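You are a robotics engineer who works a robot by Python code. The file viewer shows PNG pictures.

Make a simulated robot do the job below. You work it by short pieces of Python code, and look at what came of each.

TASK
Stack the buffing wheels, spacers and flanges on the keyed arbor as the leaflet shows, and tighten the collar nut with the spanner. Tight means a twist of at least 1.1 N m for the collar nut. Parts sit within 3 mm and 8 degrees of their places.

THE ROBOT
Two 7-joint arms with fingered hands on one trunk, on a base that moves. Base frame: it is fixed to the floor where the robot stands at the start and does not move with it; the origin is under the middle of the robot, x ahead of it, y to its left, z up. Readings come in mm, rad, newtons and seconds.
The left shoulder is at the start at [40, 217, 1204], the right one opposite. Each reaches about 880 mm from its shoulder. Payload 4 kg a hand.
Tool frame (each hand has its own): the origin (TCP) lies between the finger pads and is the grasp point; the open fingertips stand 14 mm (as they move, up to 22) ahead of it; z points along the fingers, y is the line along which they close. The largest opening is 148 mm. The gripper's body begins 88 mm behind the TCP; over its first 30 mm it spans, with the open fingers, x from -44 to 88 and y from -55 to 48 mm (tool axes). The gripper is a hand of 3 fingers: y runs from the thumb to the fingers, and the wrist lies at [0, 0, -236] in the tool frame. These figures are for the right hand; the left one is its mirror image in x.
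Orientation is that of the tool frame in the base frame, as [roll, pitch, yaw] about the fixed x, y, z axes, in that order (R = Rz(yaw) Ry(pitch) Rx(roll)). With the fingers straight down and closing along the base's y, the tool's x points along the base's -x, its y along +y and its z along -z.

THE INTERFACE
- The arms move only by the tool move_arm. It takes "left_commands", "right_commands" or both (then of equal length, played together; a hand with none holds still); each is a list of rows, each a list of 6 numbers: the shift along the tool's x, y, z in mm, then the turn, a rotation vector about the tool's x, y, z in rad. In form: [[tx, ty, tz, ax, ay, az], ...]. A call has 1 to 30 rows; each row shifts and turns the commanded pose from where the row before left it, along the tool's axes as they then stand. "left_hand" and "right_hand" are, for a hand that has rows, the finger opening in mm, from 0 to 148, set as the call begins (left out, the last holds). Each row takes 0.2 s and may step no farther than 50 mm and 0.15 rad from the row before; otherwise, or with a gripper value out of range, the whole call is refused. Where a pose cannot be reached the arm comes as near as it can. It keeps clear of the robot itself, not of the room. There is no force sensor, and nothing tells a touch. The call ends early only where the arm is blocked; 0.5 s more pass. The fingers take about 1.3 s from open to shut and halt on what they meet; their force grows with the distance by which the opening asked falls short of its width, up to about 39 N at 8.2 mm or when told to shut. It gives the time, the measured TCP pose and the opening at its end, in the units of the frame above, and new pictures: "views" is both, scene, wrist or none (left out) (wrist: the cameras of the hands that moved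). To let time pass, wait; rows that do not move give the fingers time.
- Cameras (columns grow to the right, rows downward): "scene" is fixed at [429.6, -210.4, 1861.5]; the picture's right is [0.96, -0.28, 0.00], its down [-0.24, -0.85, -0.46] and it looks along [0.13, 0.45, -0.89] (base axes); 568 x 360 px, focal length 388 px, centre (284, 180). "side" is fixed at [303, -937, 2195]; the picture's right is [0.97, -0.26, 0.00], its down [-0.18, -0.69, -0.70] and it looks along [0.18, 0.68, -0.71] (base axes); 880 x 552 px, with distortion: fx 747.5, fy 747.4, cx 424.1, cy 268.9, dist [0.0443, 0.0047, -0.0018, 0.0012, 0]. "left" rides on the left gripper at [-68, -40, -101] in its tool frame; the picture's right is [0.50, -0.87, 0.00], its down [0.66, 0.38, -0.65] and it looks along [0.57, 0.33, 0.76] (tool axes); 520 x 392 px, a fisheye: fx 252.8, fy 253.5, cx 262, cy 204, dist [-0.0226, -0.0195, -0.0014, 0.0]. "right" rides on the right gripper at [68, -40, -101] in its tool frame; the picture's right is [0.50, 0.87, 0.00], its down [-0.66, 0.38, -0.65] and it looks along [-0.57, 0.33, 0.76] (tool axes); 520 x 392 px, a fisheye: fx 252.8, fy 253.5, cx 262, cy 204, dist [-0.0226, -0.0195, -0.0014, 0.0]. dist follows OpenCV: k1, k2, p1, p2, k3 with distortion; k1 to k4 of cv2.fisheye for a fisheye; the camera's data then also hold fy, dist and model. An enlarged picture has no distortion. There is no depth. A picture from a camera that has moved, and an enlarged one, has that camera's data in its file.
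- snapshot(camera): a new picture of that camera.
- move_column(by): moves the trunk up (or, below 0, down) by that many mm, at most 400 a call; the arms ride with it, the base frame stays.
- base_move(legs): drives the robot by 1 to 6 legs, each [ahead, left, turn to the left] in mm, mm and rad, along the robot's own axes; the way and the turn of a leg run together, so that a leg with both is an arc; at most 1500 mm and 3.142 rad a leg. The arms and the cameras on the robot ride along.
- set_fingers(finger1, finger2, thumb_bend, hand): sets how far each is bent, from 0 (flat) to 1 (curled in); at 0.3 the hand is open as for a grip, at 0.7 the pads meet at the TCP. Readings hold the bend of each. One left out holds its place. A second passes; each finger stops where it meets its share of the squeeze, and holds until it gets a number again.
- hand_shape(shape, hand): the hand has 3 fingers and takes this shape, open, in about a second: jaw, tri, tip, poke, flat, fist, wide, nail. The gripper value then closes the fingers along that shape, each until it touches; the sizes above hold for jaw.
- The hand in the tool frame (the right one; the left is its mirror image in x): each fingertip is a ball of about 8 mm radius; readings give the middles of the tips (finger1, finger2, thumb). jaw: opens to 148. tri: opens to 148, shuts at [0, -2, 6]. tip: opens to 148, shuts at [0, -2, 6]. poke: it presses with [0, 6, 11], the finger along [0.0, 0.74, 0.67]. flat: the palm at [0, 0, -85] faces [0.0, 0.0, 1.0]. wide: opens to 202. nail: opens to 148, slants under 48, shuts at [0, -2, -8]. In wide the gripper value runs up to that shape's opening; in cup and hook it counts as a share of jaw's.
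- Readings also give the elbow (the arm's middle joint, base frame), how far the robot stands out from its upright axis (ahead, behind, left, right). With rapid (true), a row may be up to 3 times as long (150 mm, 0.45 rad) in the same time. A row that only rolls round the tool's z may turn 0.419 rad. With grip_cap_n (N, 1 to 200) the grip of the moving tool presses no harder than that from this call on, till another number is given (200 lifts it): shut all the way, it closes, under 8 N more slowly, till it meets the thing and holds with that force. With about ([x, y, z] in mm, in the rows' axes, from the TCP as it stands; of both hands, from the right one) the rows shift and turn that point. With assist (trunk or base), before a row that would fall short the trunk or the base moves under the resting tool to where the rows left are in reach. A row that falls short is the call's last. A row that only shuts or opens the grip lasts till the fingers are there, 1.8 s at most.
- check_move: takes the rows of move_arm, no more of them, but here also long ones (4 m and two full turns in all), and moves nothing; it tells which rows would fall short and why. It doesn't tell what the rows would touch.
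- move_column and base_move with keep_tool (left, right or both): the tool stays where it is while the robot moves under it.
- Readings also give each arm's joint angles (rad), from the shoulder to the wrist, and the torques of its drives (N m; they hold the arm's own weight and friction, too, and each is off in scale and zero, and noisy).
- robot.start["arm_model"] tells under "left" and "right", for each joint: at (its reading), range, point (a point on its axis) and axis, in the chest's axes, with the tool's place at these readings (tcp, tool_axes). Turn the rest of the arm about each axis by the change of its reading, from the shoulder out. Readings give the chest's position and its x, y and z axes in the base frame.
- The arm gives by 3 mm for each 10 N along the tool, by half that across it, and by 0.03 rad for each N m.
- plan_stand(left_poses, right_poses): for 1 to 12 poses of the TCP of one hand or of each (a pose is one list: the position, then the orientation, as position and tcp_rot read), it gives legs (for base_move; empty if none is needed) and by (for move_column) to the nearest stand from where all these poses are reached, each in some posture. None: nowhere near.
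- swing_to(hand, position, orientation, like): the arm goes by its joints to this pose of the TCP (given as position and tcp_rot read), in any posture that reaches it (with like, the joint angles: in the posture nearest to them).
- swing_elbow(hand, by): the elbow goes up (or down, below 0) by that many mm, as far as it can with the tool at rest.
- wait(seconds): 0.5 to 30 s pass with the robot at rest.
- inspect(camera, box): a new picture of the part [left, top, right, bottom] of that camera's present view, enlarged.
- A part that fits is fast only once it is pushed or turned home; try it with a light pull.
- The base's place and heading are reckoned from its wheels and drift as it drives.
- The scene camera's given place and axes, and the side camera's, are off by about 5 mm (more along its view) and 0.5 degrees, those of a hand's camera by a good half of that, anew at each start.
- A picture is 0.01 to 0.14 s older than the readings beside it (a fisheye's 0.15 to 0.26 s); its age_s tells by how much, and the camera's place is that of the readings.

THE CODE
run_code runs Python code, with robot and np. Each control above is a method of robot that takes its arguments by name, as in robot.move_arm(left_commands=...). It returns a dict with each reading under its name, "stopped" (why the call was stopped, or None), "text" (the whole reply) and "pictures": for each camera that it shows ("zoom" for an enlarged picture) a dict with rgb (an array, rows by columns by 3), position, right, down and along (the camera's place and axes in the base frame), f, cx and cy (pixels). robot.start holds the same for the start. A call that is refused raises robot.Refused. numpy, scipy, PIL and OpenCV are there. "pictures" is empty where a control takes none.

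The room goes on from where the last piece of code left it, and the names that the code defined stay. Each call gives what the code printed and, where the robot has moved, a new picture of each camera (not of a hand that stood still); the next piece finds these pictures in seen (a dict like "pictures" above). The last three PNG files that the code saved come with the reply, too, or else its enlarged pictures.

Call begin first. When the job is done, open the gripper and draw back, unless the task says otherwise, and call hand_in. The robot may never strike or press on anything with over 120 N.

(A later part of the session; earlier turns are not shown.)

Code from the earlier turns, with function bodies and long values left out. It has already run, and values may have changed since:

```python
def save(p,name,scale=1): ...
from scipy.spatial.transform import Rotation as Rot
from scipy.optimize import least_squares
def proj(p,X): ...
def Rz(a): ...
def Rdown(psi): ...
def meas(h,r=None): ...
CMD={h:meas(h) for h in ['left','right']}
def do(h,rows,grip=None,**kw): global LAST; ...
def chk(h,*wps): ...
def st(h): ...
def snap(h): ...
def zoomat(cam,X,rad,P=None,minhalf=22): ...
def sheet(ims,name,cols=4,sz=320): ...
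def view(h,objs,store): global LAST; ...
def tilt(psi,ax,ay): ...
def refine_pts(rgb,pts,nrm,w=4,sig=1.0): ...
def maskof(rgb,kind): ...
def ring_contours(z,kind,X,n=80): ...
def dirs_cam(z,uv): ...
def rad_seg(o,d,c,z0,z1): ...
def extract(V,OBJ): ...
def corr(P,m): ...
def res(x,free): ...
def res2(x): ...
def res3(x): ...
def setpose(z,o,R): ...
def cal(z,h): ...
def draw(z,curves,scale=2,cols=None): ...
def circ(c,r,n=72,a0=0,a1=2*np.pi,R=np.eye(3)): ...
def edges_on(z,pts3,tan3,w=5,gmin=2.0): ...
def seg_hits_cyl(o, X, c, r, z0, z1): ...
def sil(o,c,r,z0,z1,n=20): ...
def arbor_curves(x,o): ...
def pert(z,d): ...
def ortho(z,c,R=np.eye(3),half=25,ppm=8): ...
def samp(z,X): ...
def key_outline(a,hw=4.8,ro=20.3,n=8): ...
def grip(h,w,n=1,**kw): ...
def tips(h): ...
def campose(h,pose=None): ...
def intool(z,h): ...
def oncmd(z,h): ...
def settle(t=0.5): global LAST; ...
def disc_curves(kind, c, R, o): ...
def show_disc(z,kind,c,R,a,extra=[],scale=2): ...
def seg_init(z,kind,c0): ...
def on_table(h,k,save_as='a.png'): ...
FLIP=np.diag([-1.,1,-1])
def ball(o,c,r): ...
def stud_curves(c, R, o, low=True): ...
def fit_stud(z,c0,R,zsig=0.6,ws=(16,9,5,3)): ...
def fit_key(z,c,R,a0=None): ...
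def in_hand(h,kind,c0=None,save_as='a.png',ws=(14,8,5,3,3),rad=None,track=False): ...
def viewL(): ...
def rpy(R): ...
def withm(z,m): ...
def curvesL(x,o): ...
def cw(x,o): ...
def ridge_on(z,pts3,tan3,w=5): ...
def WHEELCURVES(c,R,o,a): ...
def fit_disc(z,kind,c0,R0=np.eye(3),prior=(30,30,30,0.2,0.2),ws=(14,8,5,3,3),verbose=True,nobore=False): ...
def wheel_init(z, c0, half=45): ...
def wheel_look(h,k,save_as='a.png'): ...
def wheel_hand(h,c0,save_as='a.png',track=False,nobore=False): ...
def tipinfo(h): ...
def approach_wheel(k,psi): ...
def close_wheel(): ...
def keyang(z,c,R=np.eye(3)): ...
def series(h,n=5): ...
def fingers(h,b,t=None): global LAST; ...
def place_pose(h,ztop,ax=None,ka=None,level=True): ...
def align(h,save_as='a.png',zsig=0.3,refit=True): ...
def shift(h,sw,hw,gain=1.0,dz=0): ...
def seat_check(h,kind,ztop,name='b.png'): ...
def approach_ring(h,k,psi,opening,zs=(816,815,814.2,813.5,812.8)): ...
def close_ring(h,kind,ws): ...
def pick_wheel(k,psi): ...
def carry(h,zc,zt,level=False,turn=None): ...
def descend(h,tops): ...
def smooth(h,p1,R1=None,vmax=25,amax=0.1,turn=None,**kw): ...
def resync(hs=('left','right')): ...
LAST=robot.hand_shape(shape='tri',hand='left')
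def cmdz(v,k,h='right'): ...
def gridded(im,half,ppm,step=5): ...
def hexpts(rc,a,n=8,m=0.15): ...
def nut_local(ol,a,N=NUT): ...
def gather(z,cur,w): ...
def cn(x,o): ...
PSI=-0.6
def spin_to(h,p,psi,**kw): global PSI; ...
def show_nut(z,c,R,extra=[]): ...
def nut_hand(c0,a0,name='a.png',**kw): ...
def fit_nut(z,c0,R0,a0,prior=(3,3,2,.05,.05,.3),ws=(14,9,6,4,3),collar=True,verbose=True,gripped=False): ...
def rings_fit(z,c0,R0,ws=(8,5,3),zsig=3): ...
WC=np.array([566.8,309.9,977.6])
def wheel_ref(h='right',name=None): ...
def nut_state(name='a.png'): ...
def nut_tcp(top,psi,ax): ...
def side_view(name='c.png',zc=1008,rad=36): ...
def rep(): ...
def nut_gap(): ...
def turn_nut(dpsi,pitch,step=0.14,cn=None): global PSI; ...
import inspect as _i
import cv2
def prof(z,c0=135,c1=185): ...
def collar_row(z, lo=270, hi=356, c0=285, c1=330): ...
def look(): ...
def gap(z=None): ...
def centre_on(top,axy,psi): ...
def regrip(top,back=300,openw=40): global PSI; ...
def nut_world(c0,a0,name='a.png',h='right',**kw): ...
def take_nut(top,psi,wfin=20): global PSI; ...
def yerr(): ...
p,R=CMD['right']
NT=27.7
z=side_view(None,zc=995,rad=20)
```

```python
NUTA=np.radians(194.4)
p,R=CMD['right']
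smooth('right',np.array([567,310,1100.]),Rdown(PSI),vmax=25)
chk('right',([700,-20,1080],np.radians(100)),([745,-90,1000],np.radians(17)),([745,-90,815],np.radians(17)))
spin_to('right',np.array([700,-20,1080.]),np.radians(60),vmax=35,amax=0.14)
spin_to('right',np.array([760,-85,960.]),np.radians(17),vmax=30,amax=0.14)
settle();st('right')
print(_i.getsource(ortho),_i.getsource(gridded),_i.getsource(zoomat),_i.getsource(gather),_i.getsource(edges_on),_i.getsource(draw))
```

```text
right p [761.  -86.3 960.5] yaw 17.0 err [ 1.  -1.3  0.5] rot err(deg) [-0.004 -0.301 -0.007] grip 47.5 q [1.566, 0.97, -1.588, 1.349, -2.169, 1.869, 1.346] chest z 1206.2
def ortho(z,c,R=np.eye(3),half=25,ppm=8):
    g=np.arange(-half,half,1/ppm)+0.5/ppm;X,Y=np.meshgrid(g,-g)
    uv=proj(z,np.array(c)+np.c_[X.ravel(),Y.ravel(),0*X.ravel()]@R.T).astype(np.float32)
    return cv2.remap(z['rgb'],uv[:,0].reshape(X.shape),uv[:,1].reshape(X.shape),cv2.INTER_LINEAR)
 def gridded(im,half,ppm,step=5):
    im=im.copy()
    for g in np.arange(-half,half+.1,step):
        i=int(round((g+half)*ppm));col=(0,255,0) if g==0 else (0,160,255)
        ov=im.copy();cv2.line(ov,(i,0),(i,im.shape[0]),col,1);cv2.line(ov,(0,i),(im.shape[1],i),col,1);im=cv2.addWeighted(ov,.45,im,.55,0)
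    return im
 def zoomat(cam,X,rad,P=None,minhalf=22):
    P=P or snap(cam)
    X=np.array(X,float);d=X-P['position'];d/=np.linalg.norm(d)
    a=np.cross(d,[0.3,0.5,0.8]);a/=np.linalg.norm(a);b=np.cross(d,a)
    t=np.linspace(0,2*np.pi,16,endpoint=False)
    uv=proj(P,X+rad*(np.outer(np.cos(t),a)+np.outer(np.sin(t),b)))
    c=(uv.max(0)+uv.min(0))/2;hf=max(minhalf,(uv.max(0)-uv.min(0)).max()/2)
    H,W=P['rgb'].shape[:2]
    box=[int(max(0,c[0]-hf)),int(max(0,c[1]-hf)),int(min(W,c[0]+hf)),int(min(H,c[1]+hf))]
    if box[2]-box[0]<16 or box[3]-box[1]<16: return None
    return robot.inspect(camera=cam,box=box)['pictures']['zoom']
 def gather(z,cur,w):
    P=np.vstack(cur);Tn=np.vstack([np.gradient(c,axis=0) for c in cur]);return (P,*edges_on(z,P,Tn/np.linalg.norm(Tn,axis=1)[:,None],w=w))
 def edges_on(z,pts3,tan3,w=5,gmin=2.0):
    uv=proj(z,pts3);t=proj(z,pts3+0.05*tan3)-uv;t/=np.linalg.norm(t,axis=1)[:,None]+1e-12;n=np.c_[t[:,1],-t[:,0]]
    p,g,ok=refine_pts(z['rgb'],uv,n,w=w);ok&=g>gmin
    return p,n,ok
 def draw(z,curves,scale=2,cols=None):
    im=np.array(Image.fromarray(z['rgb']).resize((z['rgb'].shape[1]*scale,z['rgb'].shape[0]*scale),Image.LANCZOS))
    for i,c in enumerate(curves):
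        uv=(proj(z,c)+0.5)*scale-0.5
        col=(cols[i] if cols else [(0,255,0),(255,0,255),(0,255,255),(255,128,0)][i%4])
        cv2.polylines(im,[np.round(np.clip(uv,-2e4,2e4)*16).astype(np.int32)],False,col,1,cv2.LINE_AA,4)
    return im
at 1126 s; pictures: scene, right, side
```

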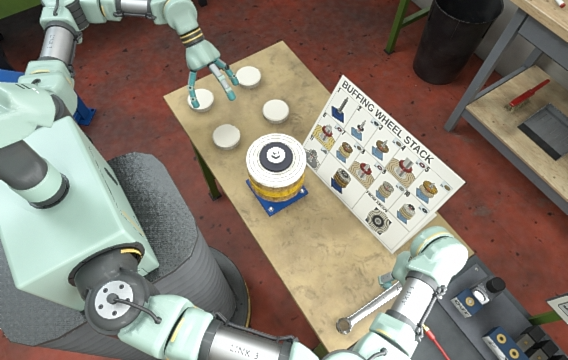

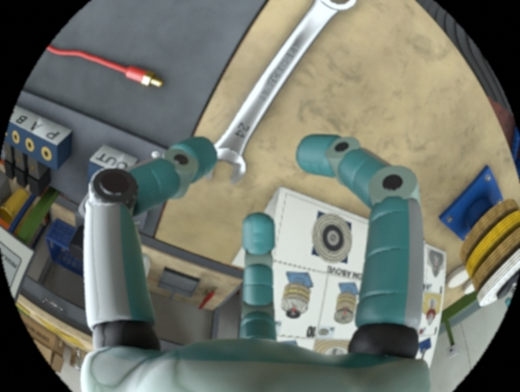

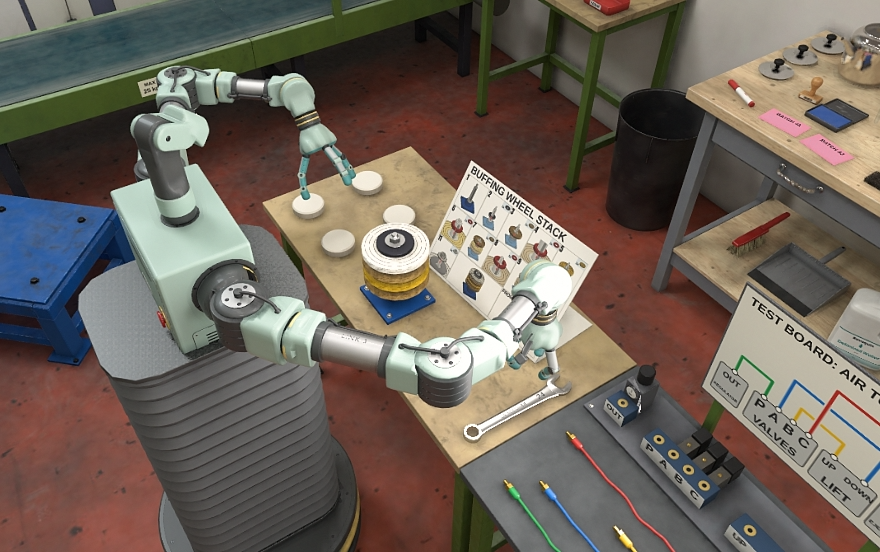

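```python
VS=[]
def grab_views(keys):
    P=oncmd(snap('right'),'right');d={'full':P}
    for k,(X,r) in keys.items():
        z=zoomat('right',X,r,P)
        if z is not None: d[k]=oncmd(z,'right')
    VS.append(d);return d
KEY={'open':([865,-55,808],38),'mid':([745,-90,808],40)}
grip('right',75,3)
for p,psi in (([800,-100,860],17),([790,-80,870],80),([785,-70,880],150)):
    spin_to('right',np.array(p,float),np.radians(psi),vmax=25,amax=0.14);settle();st('right')
    grab_views(KEY)
ims=[gridded(ortho(v['open'],[865,-55,810],half=35,ppm=8),35,8) for v in VS]
save(np.hstack(ims),'a.png')
save(np.hstack([cv2.resize(v['open']['rgb'],(560,560)) for v in VS]),'b.png')
```

```text
right p [801.3 -99.3 859.6] yaw 17.0 err [ 1.3  0.7 -0.4] rot err(deg) [-0.004 -0.301 -0.007] grip 74.9 q [1.361, 0.843, -1.548, 1.014, -2.115, 1.644, 1.243] chest z 1206.2
right p [790.5 -79.7 869.9] yaw 80.1 err [ 0.5  0.3 -0.1] rot err(deg) [ 0.161 -0.412  0.133] grip 74.9 q [1.433, 0.852, -1.662, 1.114, -2.047, 1.606, 0.248] chest z 1206.2
right p [784.6 -70.8 879.3] yaw 150.1 err [-0.4 -0.8 -0.7] rot err(deg) [-0.085 -0.216  0.149] grip 74.9 q [1.511, 0.85, -1.78, 1.159, -1.97, 1.569, -0.918] chest z 1206.2
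at 1137 s; pictures: scene, right, side, a.png, b.png
```

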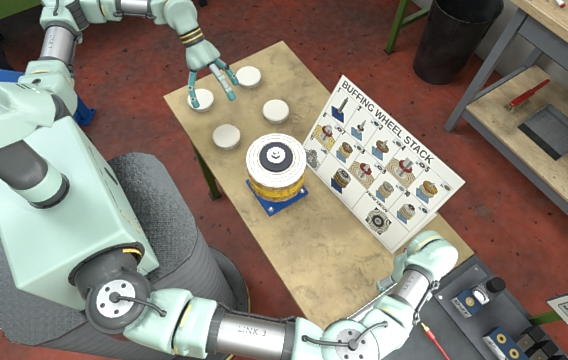

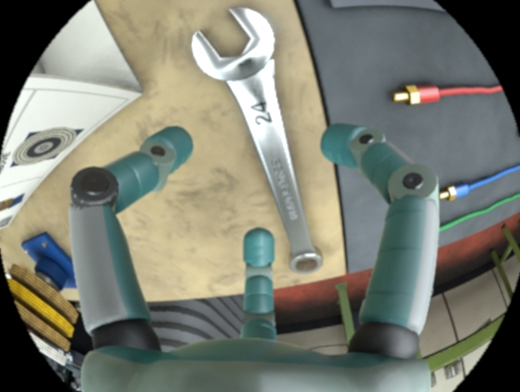

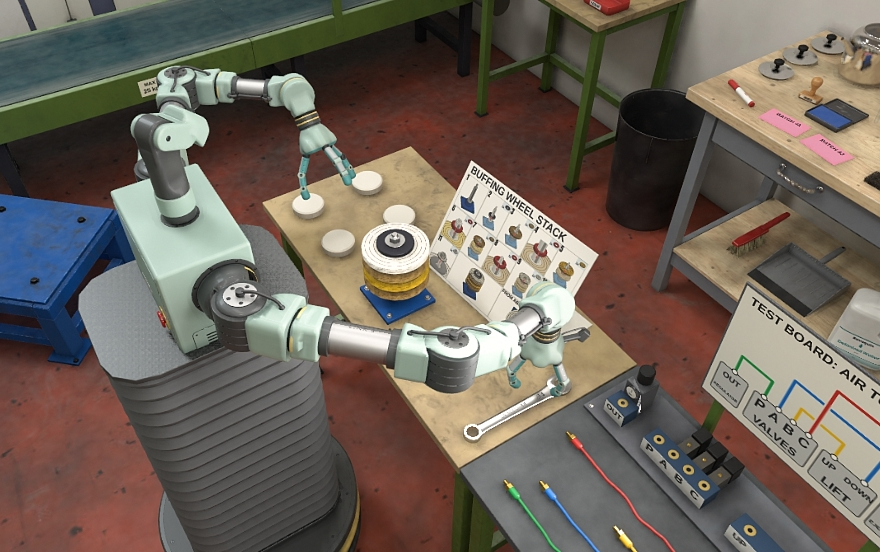

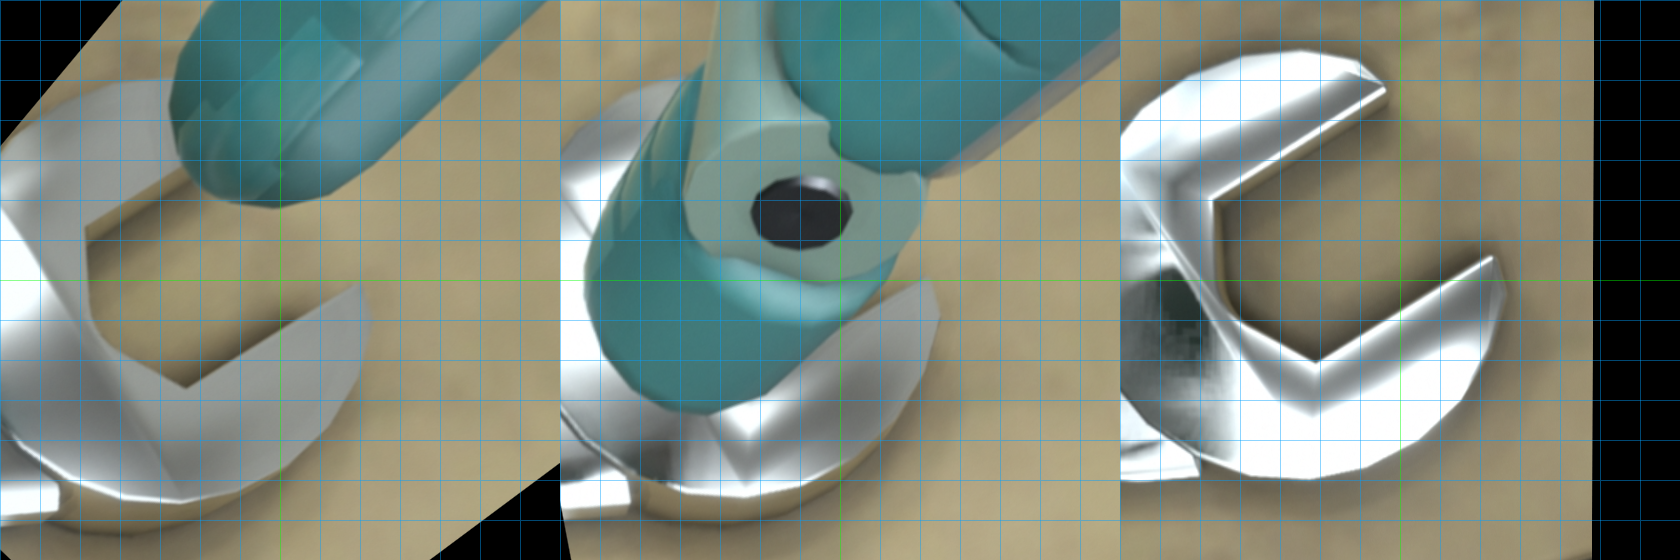

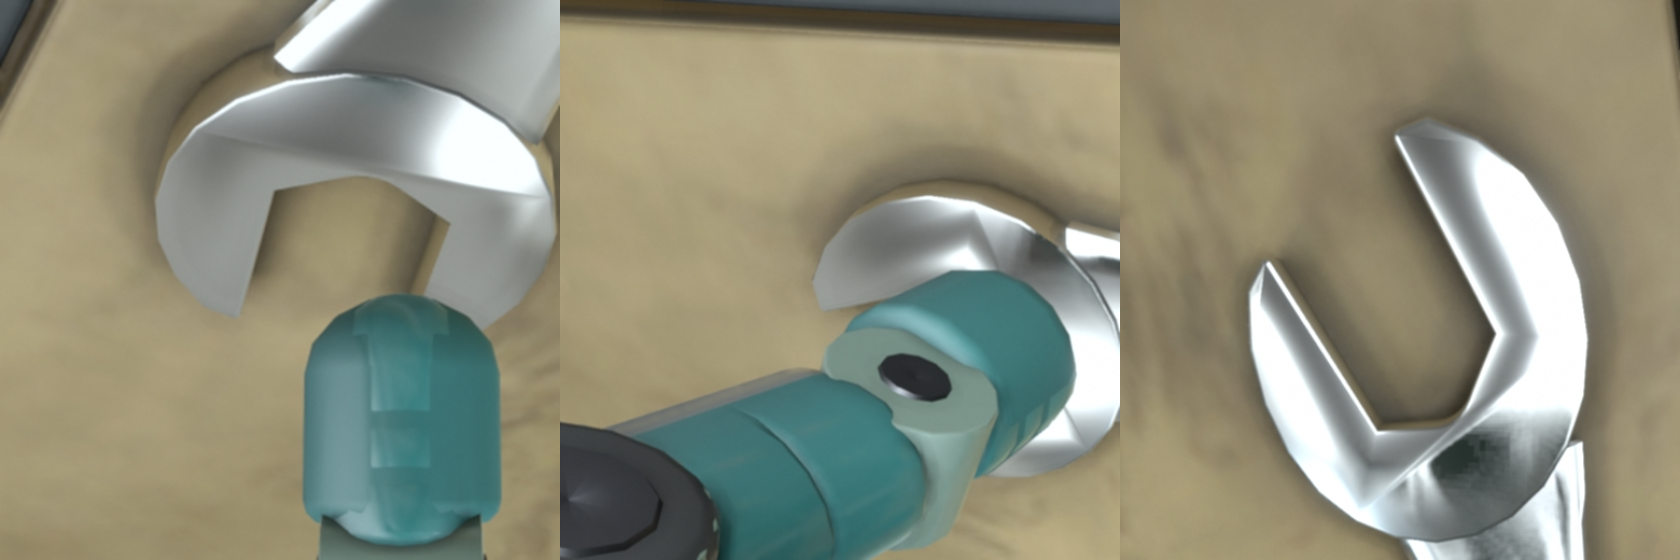

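```python
for v in VS: print(v['full']['position'],list(v))
save(np.hstack([cv2.resize(v['mid']['rgb'],(560,560)) for v in VS if 'mid' in v]),'b.png')
Rsp=Rz(np.radians(17))
def ortho2(z,c,R,hx,hy,ppm):
    gx=np.arange(-hx,hx,1/ppm)+0.5/ppm;gy=np.arange(-hy,hy,1/ppm)+0.5/ppm;X,Y=np.meshgrid(gx,-gy)
    uv=proj(z,np.array(c)+np.c_[X.ravel(),Y.ravel(),0*X.ravel()]@R.T).astype(np.float32)
    im=cv2.remap(z['rgb'],uv[:,0].reshape(X.shape),uv[:,1].reshape(X.shape),cv2.INTER_CUBIC)
    ov=im.copy()
    for g in np.arange(-hx,hx+.1,10):
        i=int(round((g+hx)*ppm));cv2.line(ov,(i,0),(i,im.shape[0]),(0,255,0) if g==0 else (0,160,255),1)
    for g in np.arange(-hy,hy+.1,10):
        i=int(round((g+hy)*ppm));cv2.line(ov,(0,i),(im.shape[1],i),(0,255,0) if g==0 else (0,160,255),1)
    return cv2.addWeighted(ov,.4,im,.6,0)
save(np.vstack([ortho2(v['full'],[745,-88,806],Rsp,160,40,4) for v in VS]),'a.png')
```

```text
[ 744.77  -156.619  960.098] ['full', 'open', 'mid']
[ 815.375 -154.915  970.098] ['full', 'open', 'mid']
[864.075 -71.778 980.098] ['full', 'open', 'mid']
at 1137 s; pictures: b.png, a.png
```

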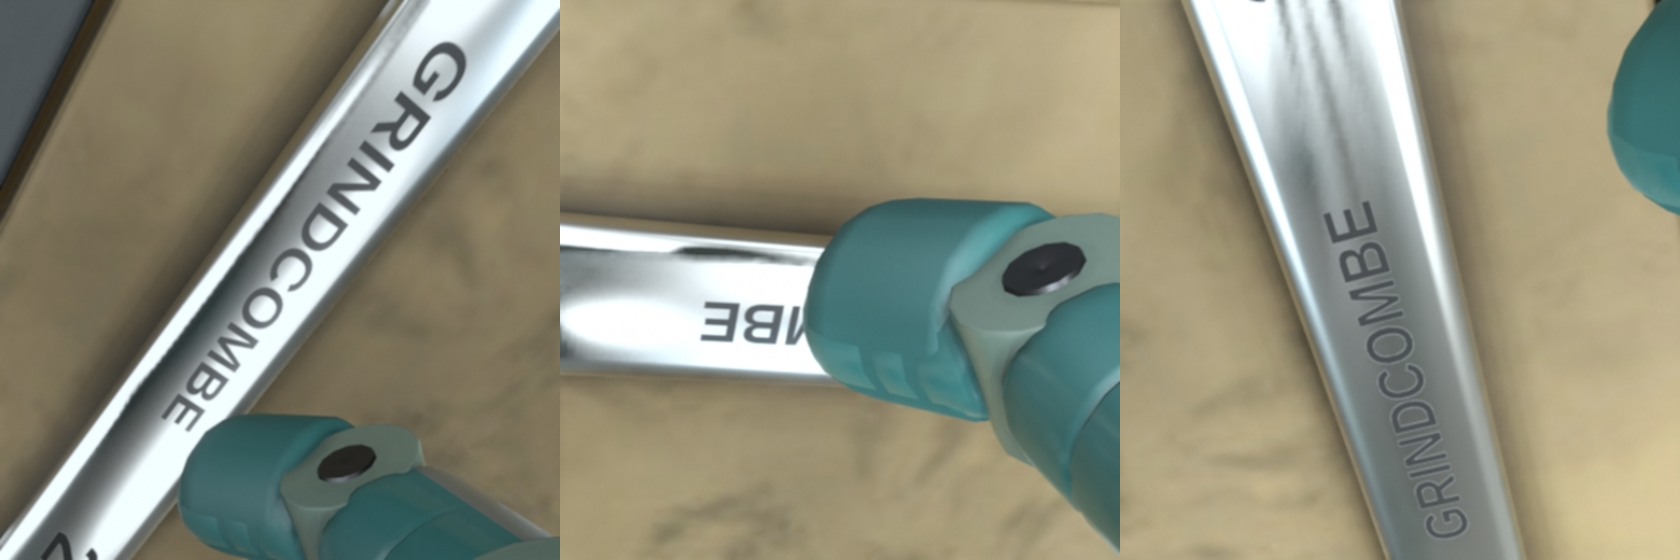

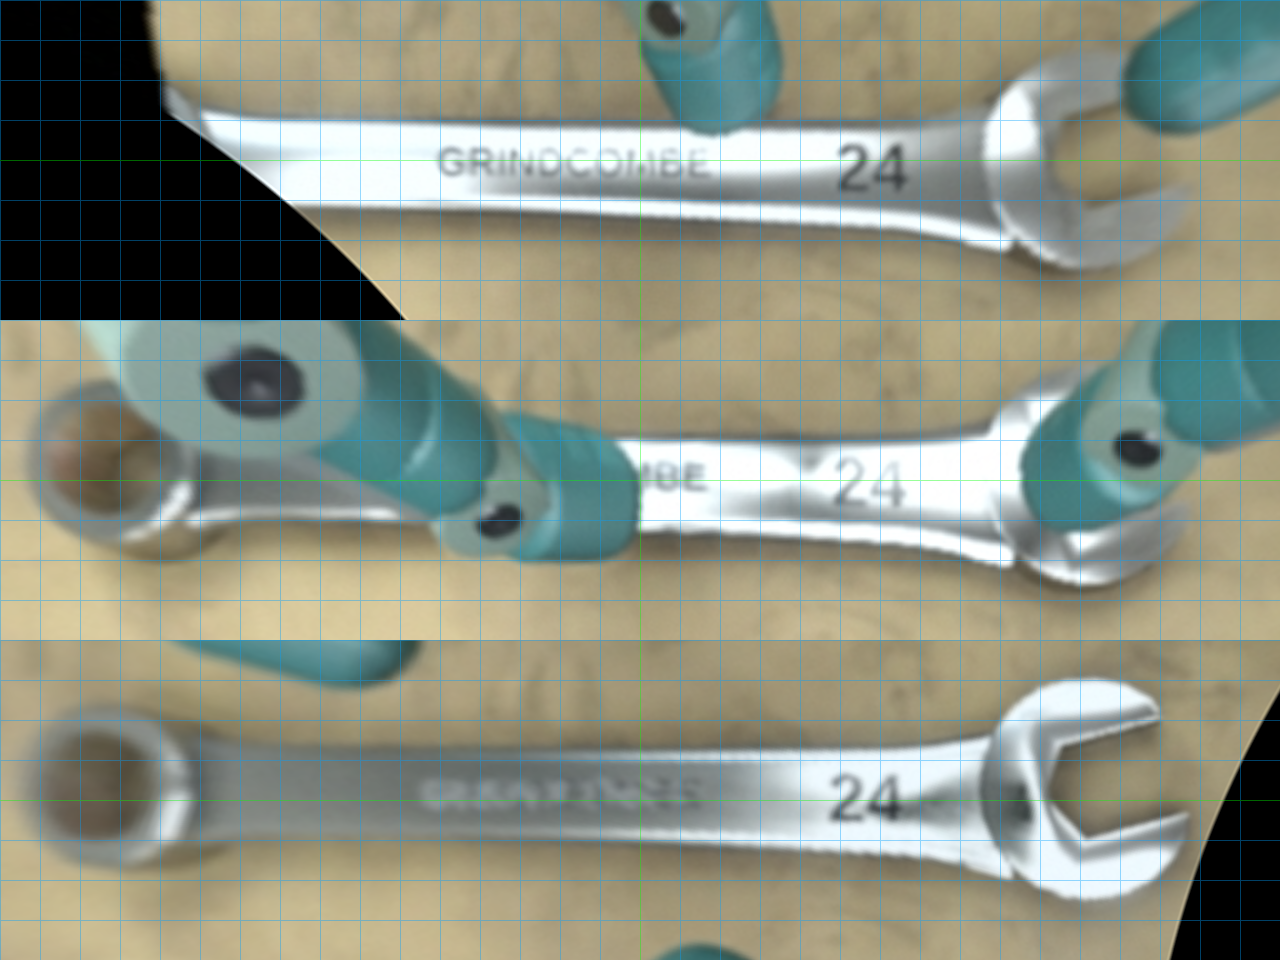

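```python
u17=np.array([np.cos(np.radians(16.3)),np.sin(np.radians(16.3)),0]);v17=np.array([-u17[1],u17[0],0])
H0=np.array([745,-88,0.])-15*u17+0.0*v17
spin_to('right',H0+6.7*v17+[0,0,870],np.radians(16.3),vmax=25,amax=0.14)
robot.hand_shape(shape='jaw',hand='right')
grip('right',62,4)
smooth('right',H0+6.7*v17+[0,0,832],Rdown(PSI),vmax=10);settle();st('right')
print(LAST['right_fingertips'])
v=grab_views({'open':([853,-55,808],38),'mid':(H0+[0,0,808],45)})
Rsp=Rz(np.radians(16.3))
save(ortho2(v['mid'],H0+[0,0,809],Rsp,50,40,8),'a.png')
save(np.hstack([cv2.resize(v[k]['rgb'],(700,700)) for k in ('open','mid')]),'b.png')
```

```text
right p [729.9 -86.5 832.9] yaw 16.4 err [ 1.178 -0.721  0.9  ] rot err(deg) [-0.    -0.12   0.121] grip 61.8 q [1.239, 0.991, -1.489, 1.421, -2.206, 1.606, 1.534] chest z 1206.2
[[33.9, 18.7, 5.9], [-32.0, 18.0, 5.8], [-0.1, -39.1, 6.5]]
at 1149 s; pictures: scene, right, side, a.png, b.png
```

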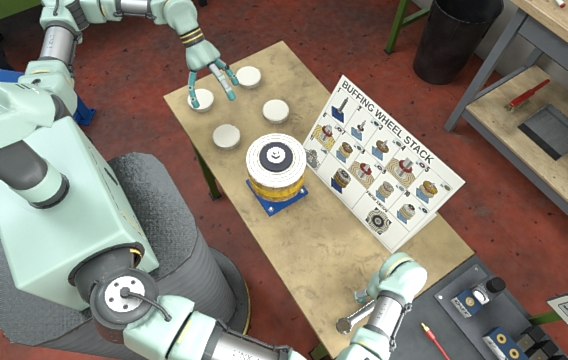

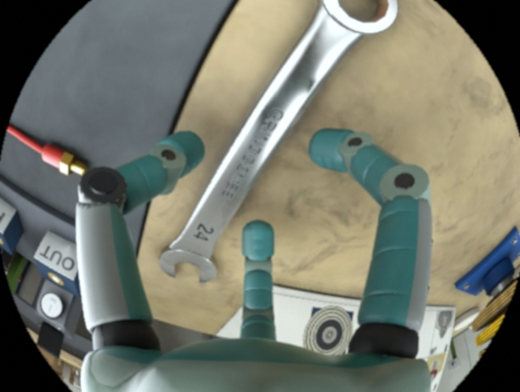

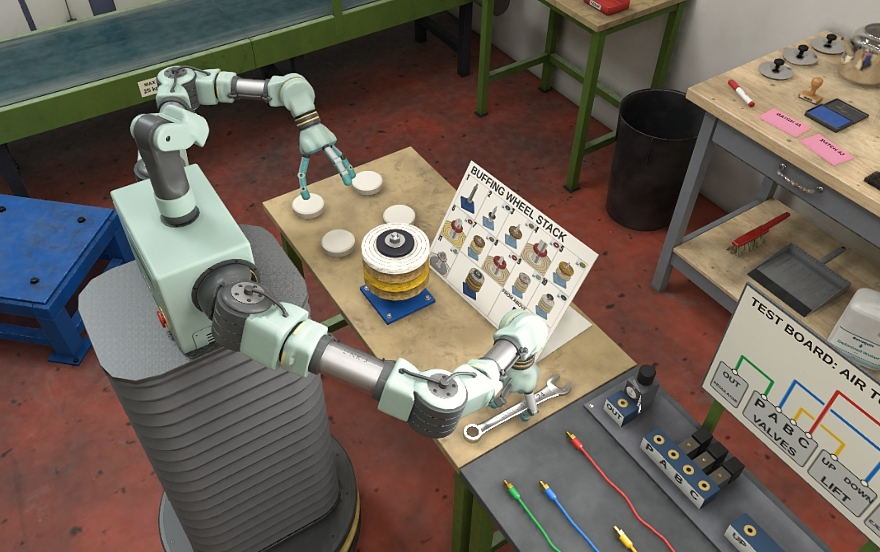

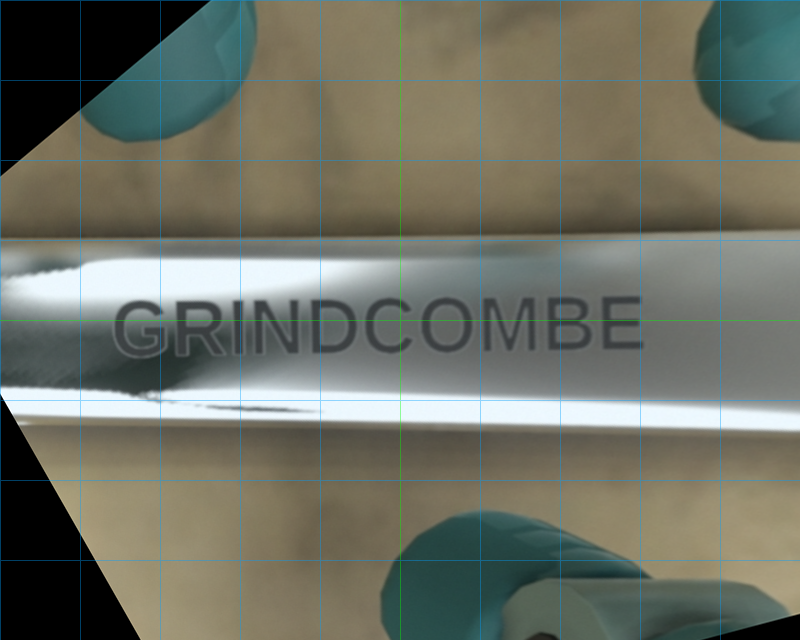

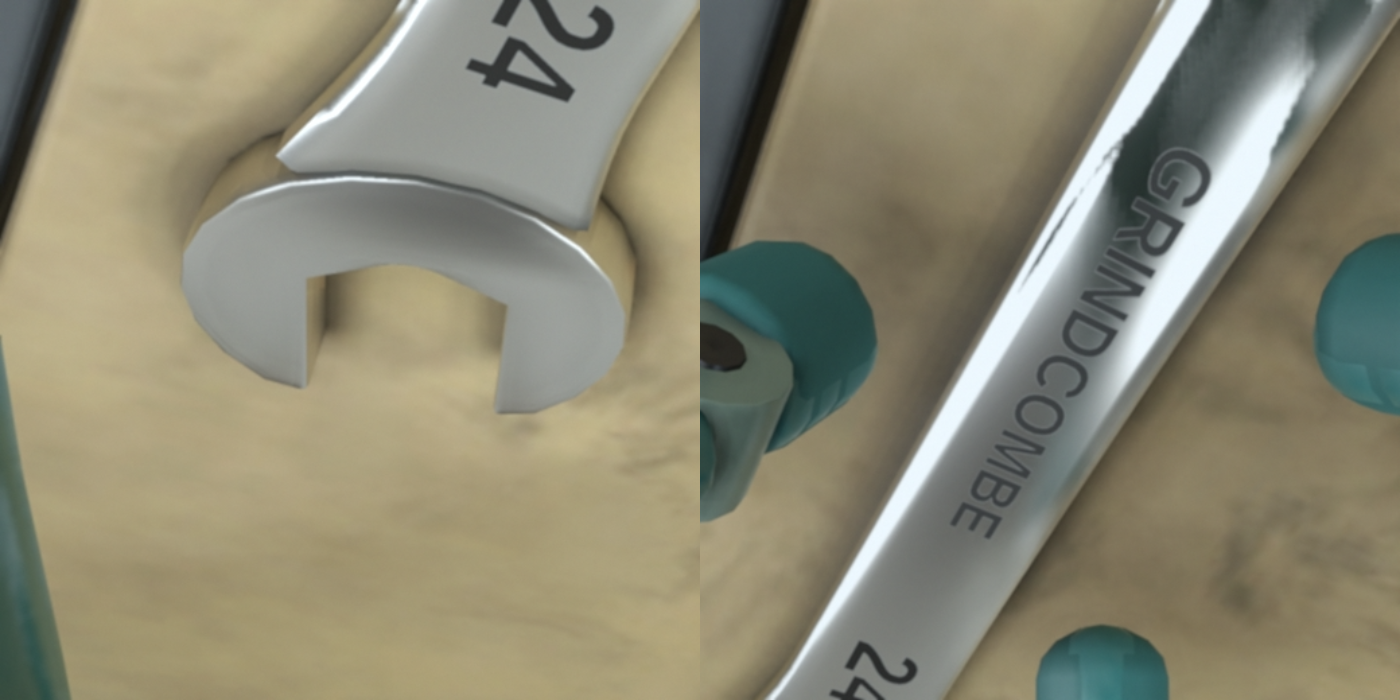

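```python
GP=H0+6.2*v17
smooth('right',GP+[0,0,820],Rdown(PSI),vmax=4);settle();st('right')
for zz in (817,815.2):
    smooth('right',GP+[0,0,zz],Rdown(PSI),vmax=1.5);settle();print(zz,meas('right')[0]-CMD['right'][0],LAST['right_fingertips'],LAST['right_joint torques'])
for w in (54,49,45,41,37):
    grip('right',w,2);print(w,LAST['right_grip_width'],LAST['right_fingertips'],meas('right')[0]-CMD['right'][0])
v=grab_views({'open':([853,-55,808],38),'mid':(H0+[0,0,808],45)})
save(np.hstack([cv2.resize(v[k]['rgb'],(700,700)) for k in ('open','mid')]),'b.png')
```

```text
right p [728.9 -85.8 819.8] yaw 16.4 err [ 0.037  0.459 -0.2  ] rot err(deg) [-0.    -0.12   0.121] grip 61.8 q [1.213, 0.983, -1.485, 1.405, -2.204, 1.58, 1.539] chest z 1206.2
817 [ 0.937 -1.641 -0.4  ] [[33.9, 18.7, 5.9], [-32.0, 18.0, 5.8], [-0.1, -39.1, 6.5]] [13.62, 3.78, 5.5, 0.74, 0.06, 0.0, 0.09]
815.2 [ 0.837 -0.041  0.4  ] [[33.9, 18.7, 5.9], [-32.0, 18.0, 5.8], [-0.1, -39.1, 6.5]] [13.4, 3.59, 5.18, 0.98, 0.04, 0.0, 0.06]
54 53.9 [[29.8, 17.4, 5.8], [-29.6, 16.6, 5.8], [0.1, -34.8, 6.0]] [ 0.837 -0.041  0.4  ]
49 48.3 [[26.8, 16.1, 5.0], [-26.9, 14.8, 5.3], [-0.1, -32.2, 5.4]] [ 0.837 -0.141  0.5  ]
45 45.3 [[26.3, 14.7, 5.2], [-26.7, 15.2, 4.7], [0.3, -29.6, 5.9]] [ 0.837 -0.141  0.5  ]
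41 41.7 [[24.4, 13.8, 5.0], [-24.3, 14.0, 6.2], [-0.8, -28.1, 6.3]] [ 0.837 -0.041  0.5  ]
37 35.6 [[23.4, 13.9, 6.4], [-24.3, 14.0, 6.2], [-0.5, -27.6, 6.5]] [ 0.837 -0.041  0.5  ]
at 1158 s; pictures: scene, right, side, b.png
```

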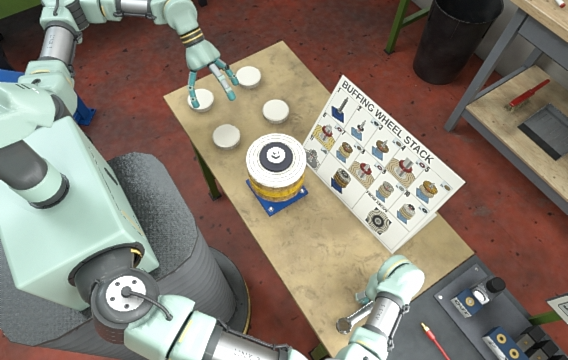

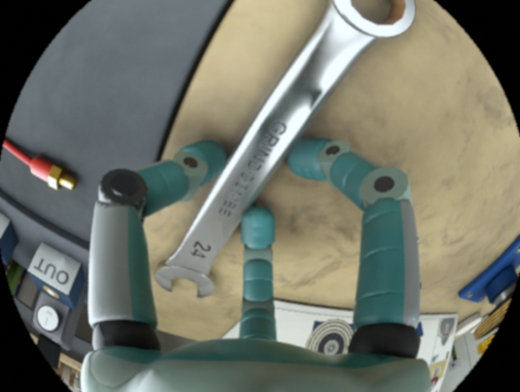

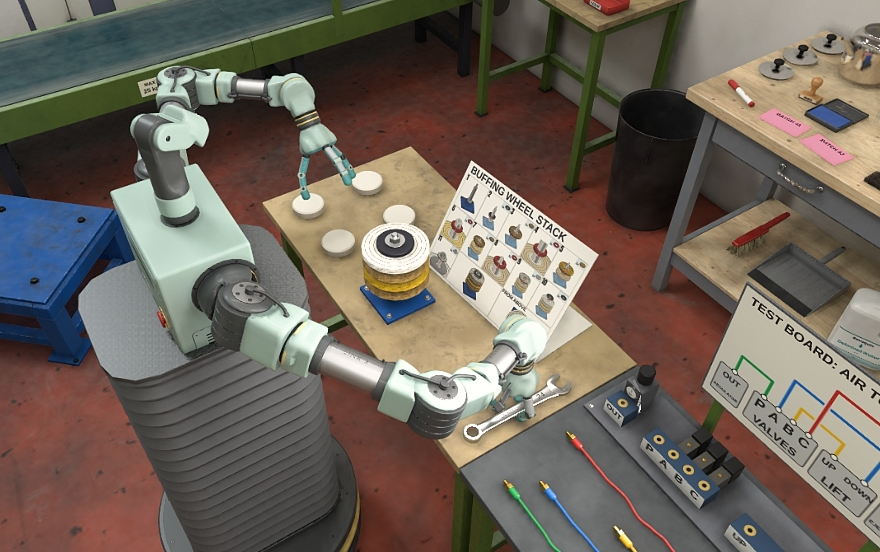

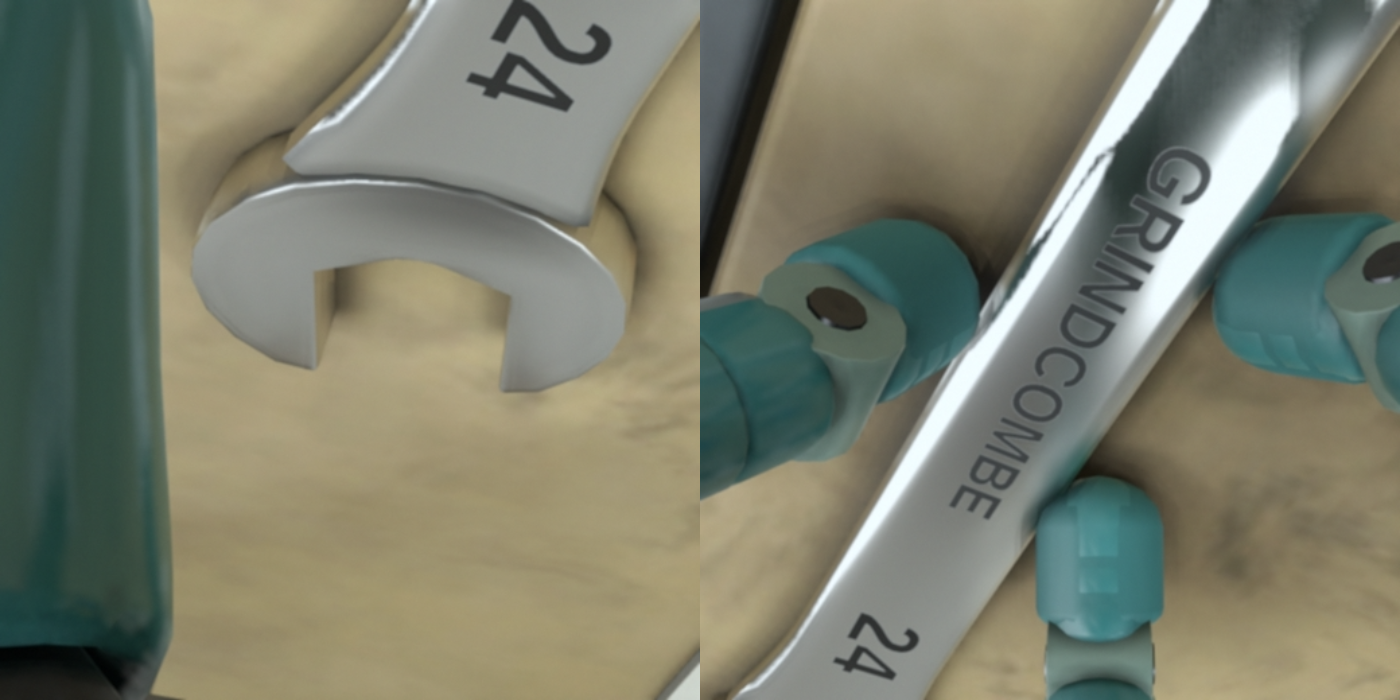

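```python
JW=dict(hw=12.2,x0=-7.0,x1=19.0,R=27.4,cx=-2.8)
def seg(a,b,n=14,m=0.12):
    s=np.linspace(m,1-m,n)[:,None];return np.array(a,float)*(1-s)+np.array(b,float)*s
def jaw_local(J=None):
    J=J or JW;hw,x0,x1=J['hw'],J['x0'],J['x1']
    cur=[seg([x0,hw,0],[x1,hw,0],20),seg([x0,-hw,0],[x1,-hw,0],20),seg([x0,hw,0],[x0-5.3,3,0],10),seg([x0,-hw,0],[x0-5.3,-3,0],10)]
    cur+=[circ([J['cx'],0,0],J['R'],24,np.radians(42),np.radians(112)),circ([J['cx'],0,0],J['R'],24,np.radians(-112),np.radians(-42))]
    return cur
def fit_jaw(z,c0,R0,prior=(4,4,2,.02,.02,.1),ws=(16,10,6,4,3),shape=False,verbose=True,use=None):
    x=np.zeros(10);c0=np.array(c0,float)
    def pose(x): return c0+x[:3],R0@Rot.from_rotvec(x[3:6]).as_matrix()
    def JJ(x): return dict(JW,hw=JW['hw']+x[6],R=JW['R']+x[7],cx=JW['cx']+x[8])
    def loc(x):
        l=jaw_local(JJ(x));return [l[i] for i in (use or range(len(l)))]
    pr=np.r_[prior,[1,1,1,1] if shape else [1e-3]*4]
    for w in ws:
        c,R=pose(x);P,p,n,ok=gather(z,[c+k@R.T for k in loc(x)],w)
        def f(x):
            c,R=pose(x);r=((proj(z,np.vstack(loc(x))@R.T+c)-p)*n).sum(1)[ok]/(w/5)
            return np.r_[np.sign(r)*np.sqrt(np.log1p(r*r))/2,x/pr]
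        x=least_squares(f,x,x_scale=[1,1,1,.02,.02,.02,1,1,1,1]).x
    c,R=pose(x);r=((proj(z,np.vstack(loc(x))@R.T+c)-p)*n).sum(1)[ok]
    if verbose: print(' jaw',c,'drot',np.degrees(x[3:6]),'dir %.2f'%np.degrees(np.arctan2(R[1,0],R[0,0])),'inl %d/%d'%((abs(r)<1.5).sum(),len(ok)),JJ(x) if shape else '')
    return c,R
def show_jaw(z,c,R,extra=[]): return draw(z,[c+k@R.T for k in jaw_local()]+extra)
ims=[]
for i in (2,3,4):
    z=VS[i]['open'];c,R=fit_jaw(z,[853.9,-51.5-(i>2)*2,808.4],Rz(np.radians(31.6)),prior=(4,4,.1,.005,.005,.1),shape=True,ws=(24,16,10,6,4,3));ims.append(cv2.resize(show_jaw(z,c,R),(560,560)))
save(np.hstack(ims),'a.png')
```

```text
jaw [853.793 -51.417 808.4  ] drot [-0.031  0.004  0.342] dir 31.94 inl 104/108 {'hw': np.float64(12.175716678049668), 'x0': -7.0, 'x1': 19.0, 'R': np.float64(27.024884153758705), 'cx': np.float64(-3.145428640899681)}
 jaw [852.218 -53.19  808.397] drot [0.088 0.135 0.363] dir 31.96 inl 108/108 {'hw': np.float64(12.045717801699059), 'x0': -7.0, 'x1': 19.0, 'R': np.float64(26.8608506658546), 'cx': np.float64(-3.000625789954743)}
 jaw [851.684 -53.796 808.395] drot [0.096 0.17  0.35 ] dir 31.95 inl 108/108 {'hw': np.float64(11.984203234875833), 'x0': -7.0, 'x1': 19.0, 'R': np.float64(26.71710412597712), 'cx': np.float64(-3.0168103537028714)}
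at 1158 s; pictures: a.png
```

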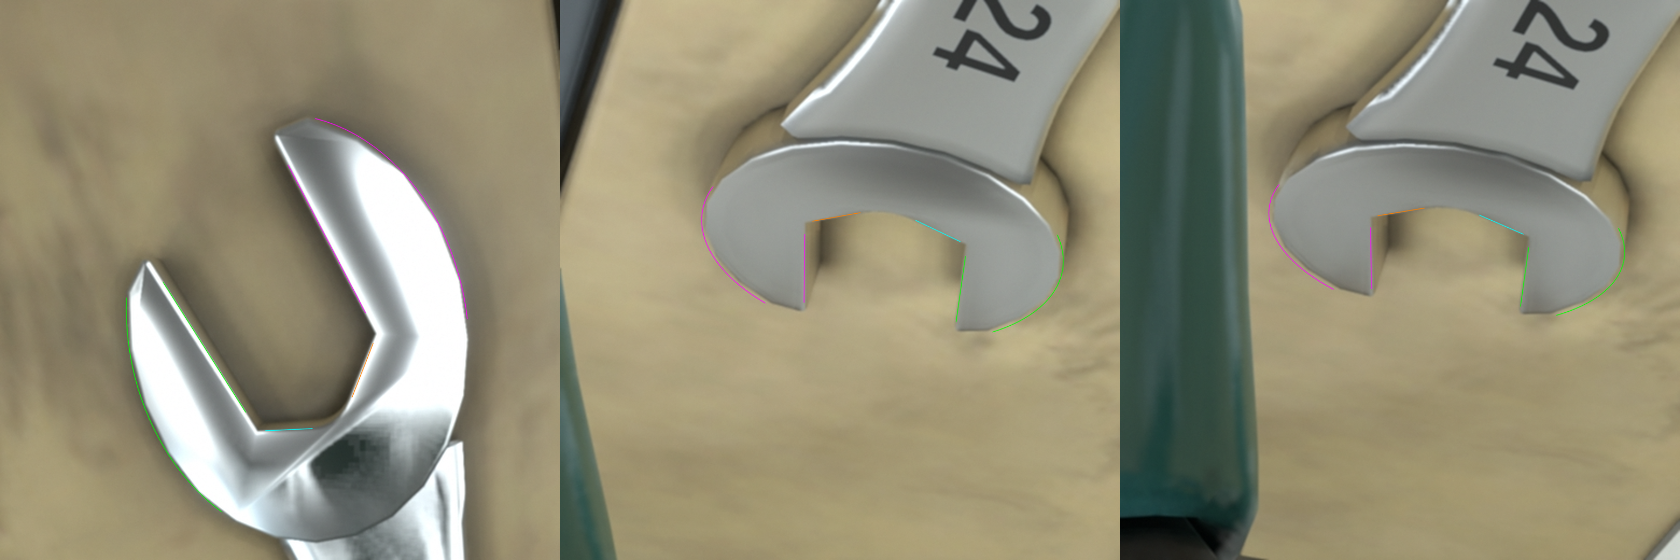

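```python
JW.update(hw=12.22,R=27.15,cx=-3.05)
cJ,RJ=fit_jaw(VS[4]['open'],[854,-52.3,806.8],Rz(np.radians(31.95)),prior=(4,4,2,.005,.005,.1))
p,R=CMD['right'];SP0=dict(c=cJ,R=RJ,p=p.copy(),Rt=R.copy())
SH=dict(c=R.T@(cJ-p),R=R.T@RJ);print(SH['c'])
def sp_hand(name='a.png',prior=(3,3,4,.03,.03,.06),ws=(24,16,10,6,4,3)):
    z=intool(zoomat('right',SH['c'],40,intool(snap('right'),'right')),'right')
    c,R=fit_jaw(z,SH['c'],SH['R'],prior=prior,ws=ws,verbose=False);SH.update(c=c,R=R)
    Rw=FLIP@R
    print(' in-hand jaw',c,'roll,pitch,yaw',np.degrees(Rot.from_matrix(Rw).as_euler('xyz')),'grip',LAST['right_grip_width'],LAST['right_fingertips'])
    if name: save(show_jaw(z,c,R),name,0.6)
    return z
sp_hand(None)
for w in (34,31):
    grip('right',w,3);sp_hand(None)
p,R=CMD['right'];smooth('right',p+[0,0,8],R,vmax=2);settle();st('right');sp_hand()
```

```text
jaw [854.642 -52.339 806.588] drot [ 0.101  0.105 -0.004] dir 31.95 inl 108/108 
[-130.244   -2.745    8.612]
 in-hand jaw [-130.109   -2.767    8.512] roll,pitch,yaw [ 0.103  0.311 15.597] grip 35.6 [[23.4, 13.9, 6.4], [-24.3, 14.0, 6.2], [-0.5, -27.6, 6.5]]
 in-hand jaw [-130.17    -2.655    8.245] roll,pitch,yaw [ 0.108  0.275 15.662] grip 35.1 [[20.7, 13.2, 5.7], [-21.6, 13.6, 6.0], [0.1, -26.0, 5.7]]
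 in-hand jaw [-130.125   -3.384   10.155] roll,pitch,yaw [ 0.143  0.366 15.788] grip 30.9 [[15.5, 9.4, 4.3], [-15.9, 11.3, 4.5], [-0.2, -24.9, 6.5]]
right p [730.5 -86.5 823.1] yaw 16.4 err [ 1.637 -0.241 -0.1  ] rot err(deg) [-0.    -0.12   0.121] grip 29.9 q [1.22, 0.984, -1.484, 1.407, -2.206, 1.587, 1.536] chest z 1206.0
 in-hand jaw [-134.561   -0.005   11.911] roll,pitch,yaw [ 1.374  0.826 13.269] grip 29.9 [[20.1, 11.0, 6.4], [-20.1, 10.6, 5.6], [0.1, -22.9, 5.5]]
at 1162 s; pictures: scene, right, side, a.png
```

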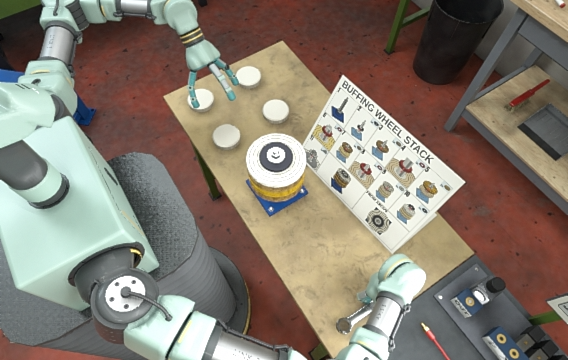

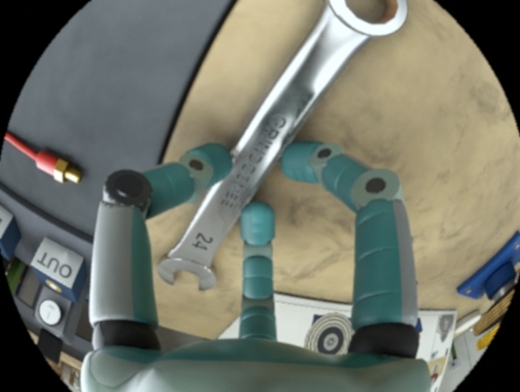

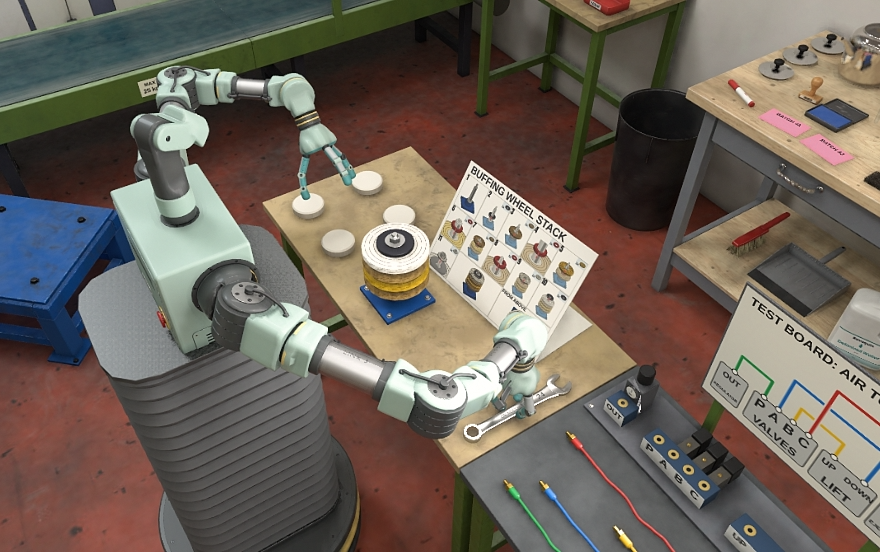

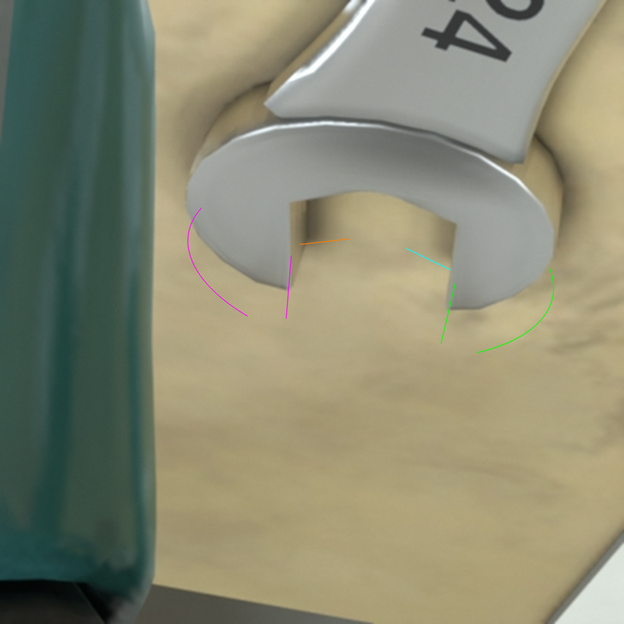

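```python
grip('right',55,3)
p,R=CMD['right'];smooth('right',p+[0,0,35],R,vmax=8);settle();st('right')
LAST=robot.hand_shape(shape='nail',hand='right');print(LAST['right_grip_width'],LAST['right_fingertips'])
ims=[]
for w in (70,56,48,44,40,36,30,20):
    grip('right',w,4);settle();print(w,LAST['right_grip_width'],LAST['right_fingertips'],LAST['right_bend'])
    if w in (56,44,36,20):
        z=robot.inspect(camera='right',box=[150,90,370,310])['pictures']['zoom'];ims.append(cv2.resize(z['rgb'],(420,420)))
save(np.hstack(ims),'a.png')
```

```text
right p [728.4 -87.1 857.5] yaw 16.4 err [-0.463 -0.841 -0.7  ] rot err(deg) [-0.    -0.12   0.121] grip 55.0 q [1.288, 1.011, -1.489, 1.456, -2.211, 1.667, 1.52] chest z 1206.0
142.6 [[70.1, 41.5, 6.0], [-70.0, 39.9, 6.6], [0.0, -82.5, 6.1]]
70 69.4 [[36.2, 20.7, 4.1], [-37.5, 20.8, 2.7], [0.4, -43.5, 3.6]] [0.52, 0.52, 0.5]
56 55.4 [[30.9, 17.6, -3.3], [-30.9, 17.3, -2.6], [-0.1, -35.0, -1.9]] [0.57, 0.57, 0.47]
48 49.2 [[28.2, 16.3, -8.7], [-27.9, 16.0, -7.7], [0.0, -32.6, -8.5]] [0.61, 0.61, 0.5]
44 46.5 [[26.2, 15.0, -8.4], [-25.4, 14.9, -8.8], [-0.4, -30.2, -8.0]] [0.62, 0.62, 0.51]
40 38.2 [[23.8, 14.0, -7.6], [-24.2, 14.6, -8.8], [-0.6, -28.1, -7.9]] [0.64, 0.64, 0.52]
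36 34.4 [[22.4, 12.3, -7.9], [-22.2, 13.4, -8.3], [0.7, -26.2, -8.0]] [0.65, 0.65, 0.54]
30 29.3 [[20.1, 11.6, -8.1], [-18.7, 11.2, -9.0], [0.2, -22.6, -8.8]] [0.67, 0.68, 0.55]
20 19.8 [[15.8, 9.6, -8.4], [-15.5, 8.8, -8.7], [-0.2, -17.9, -8.6]] [0.7, 0.7, 0.58]
at 1182 s; pictures: scene, right, side, a.png
```

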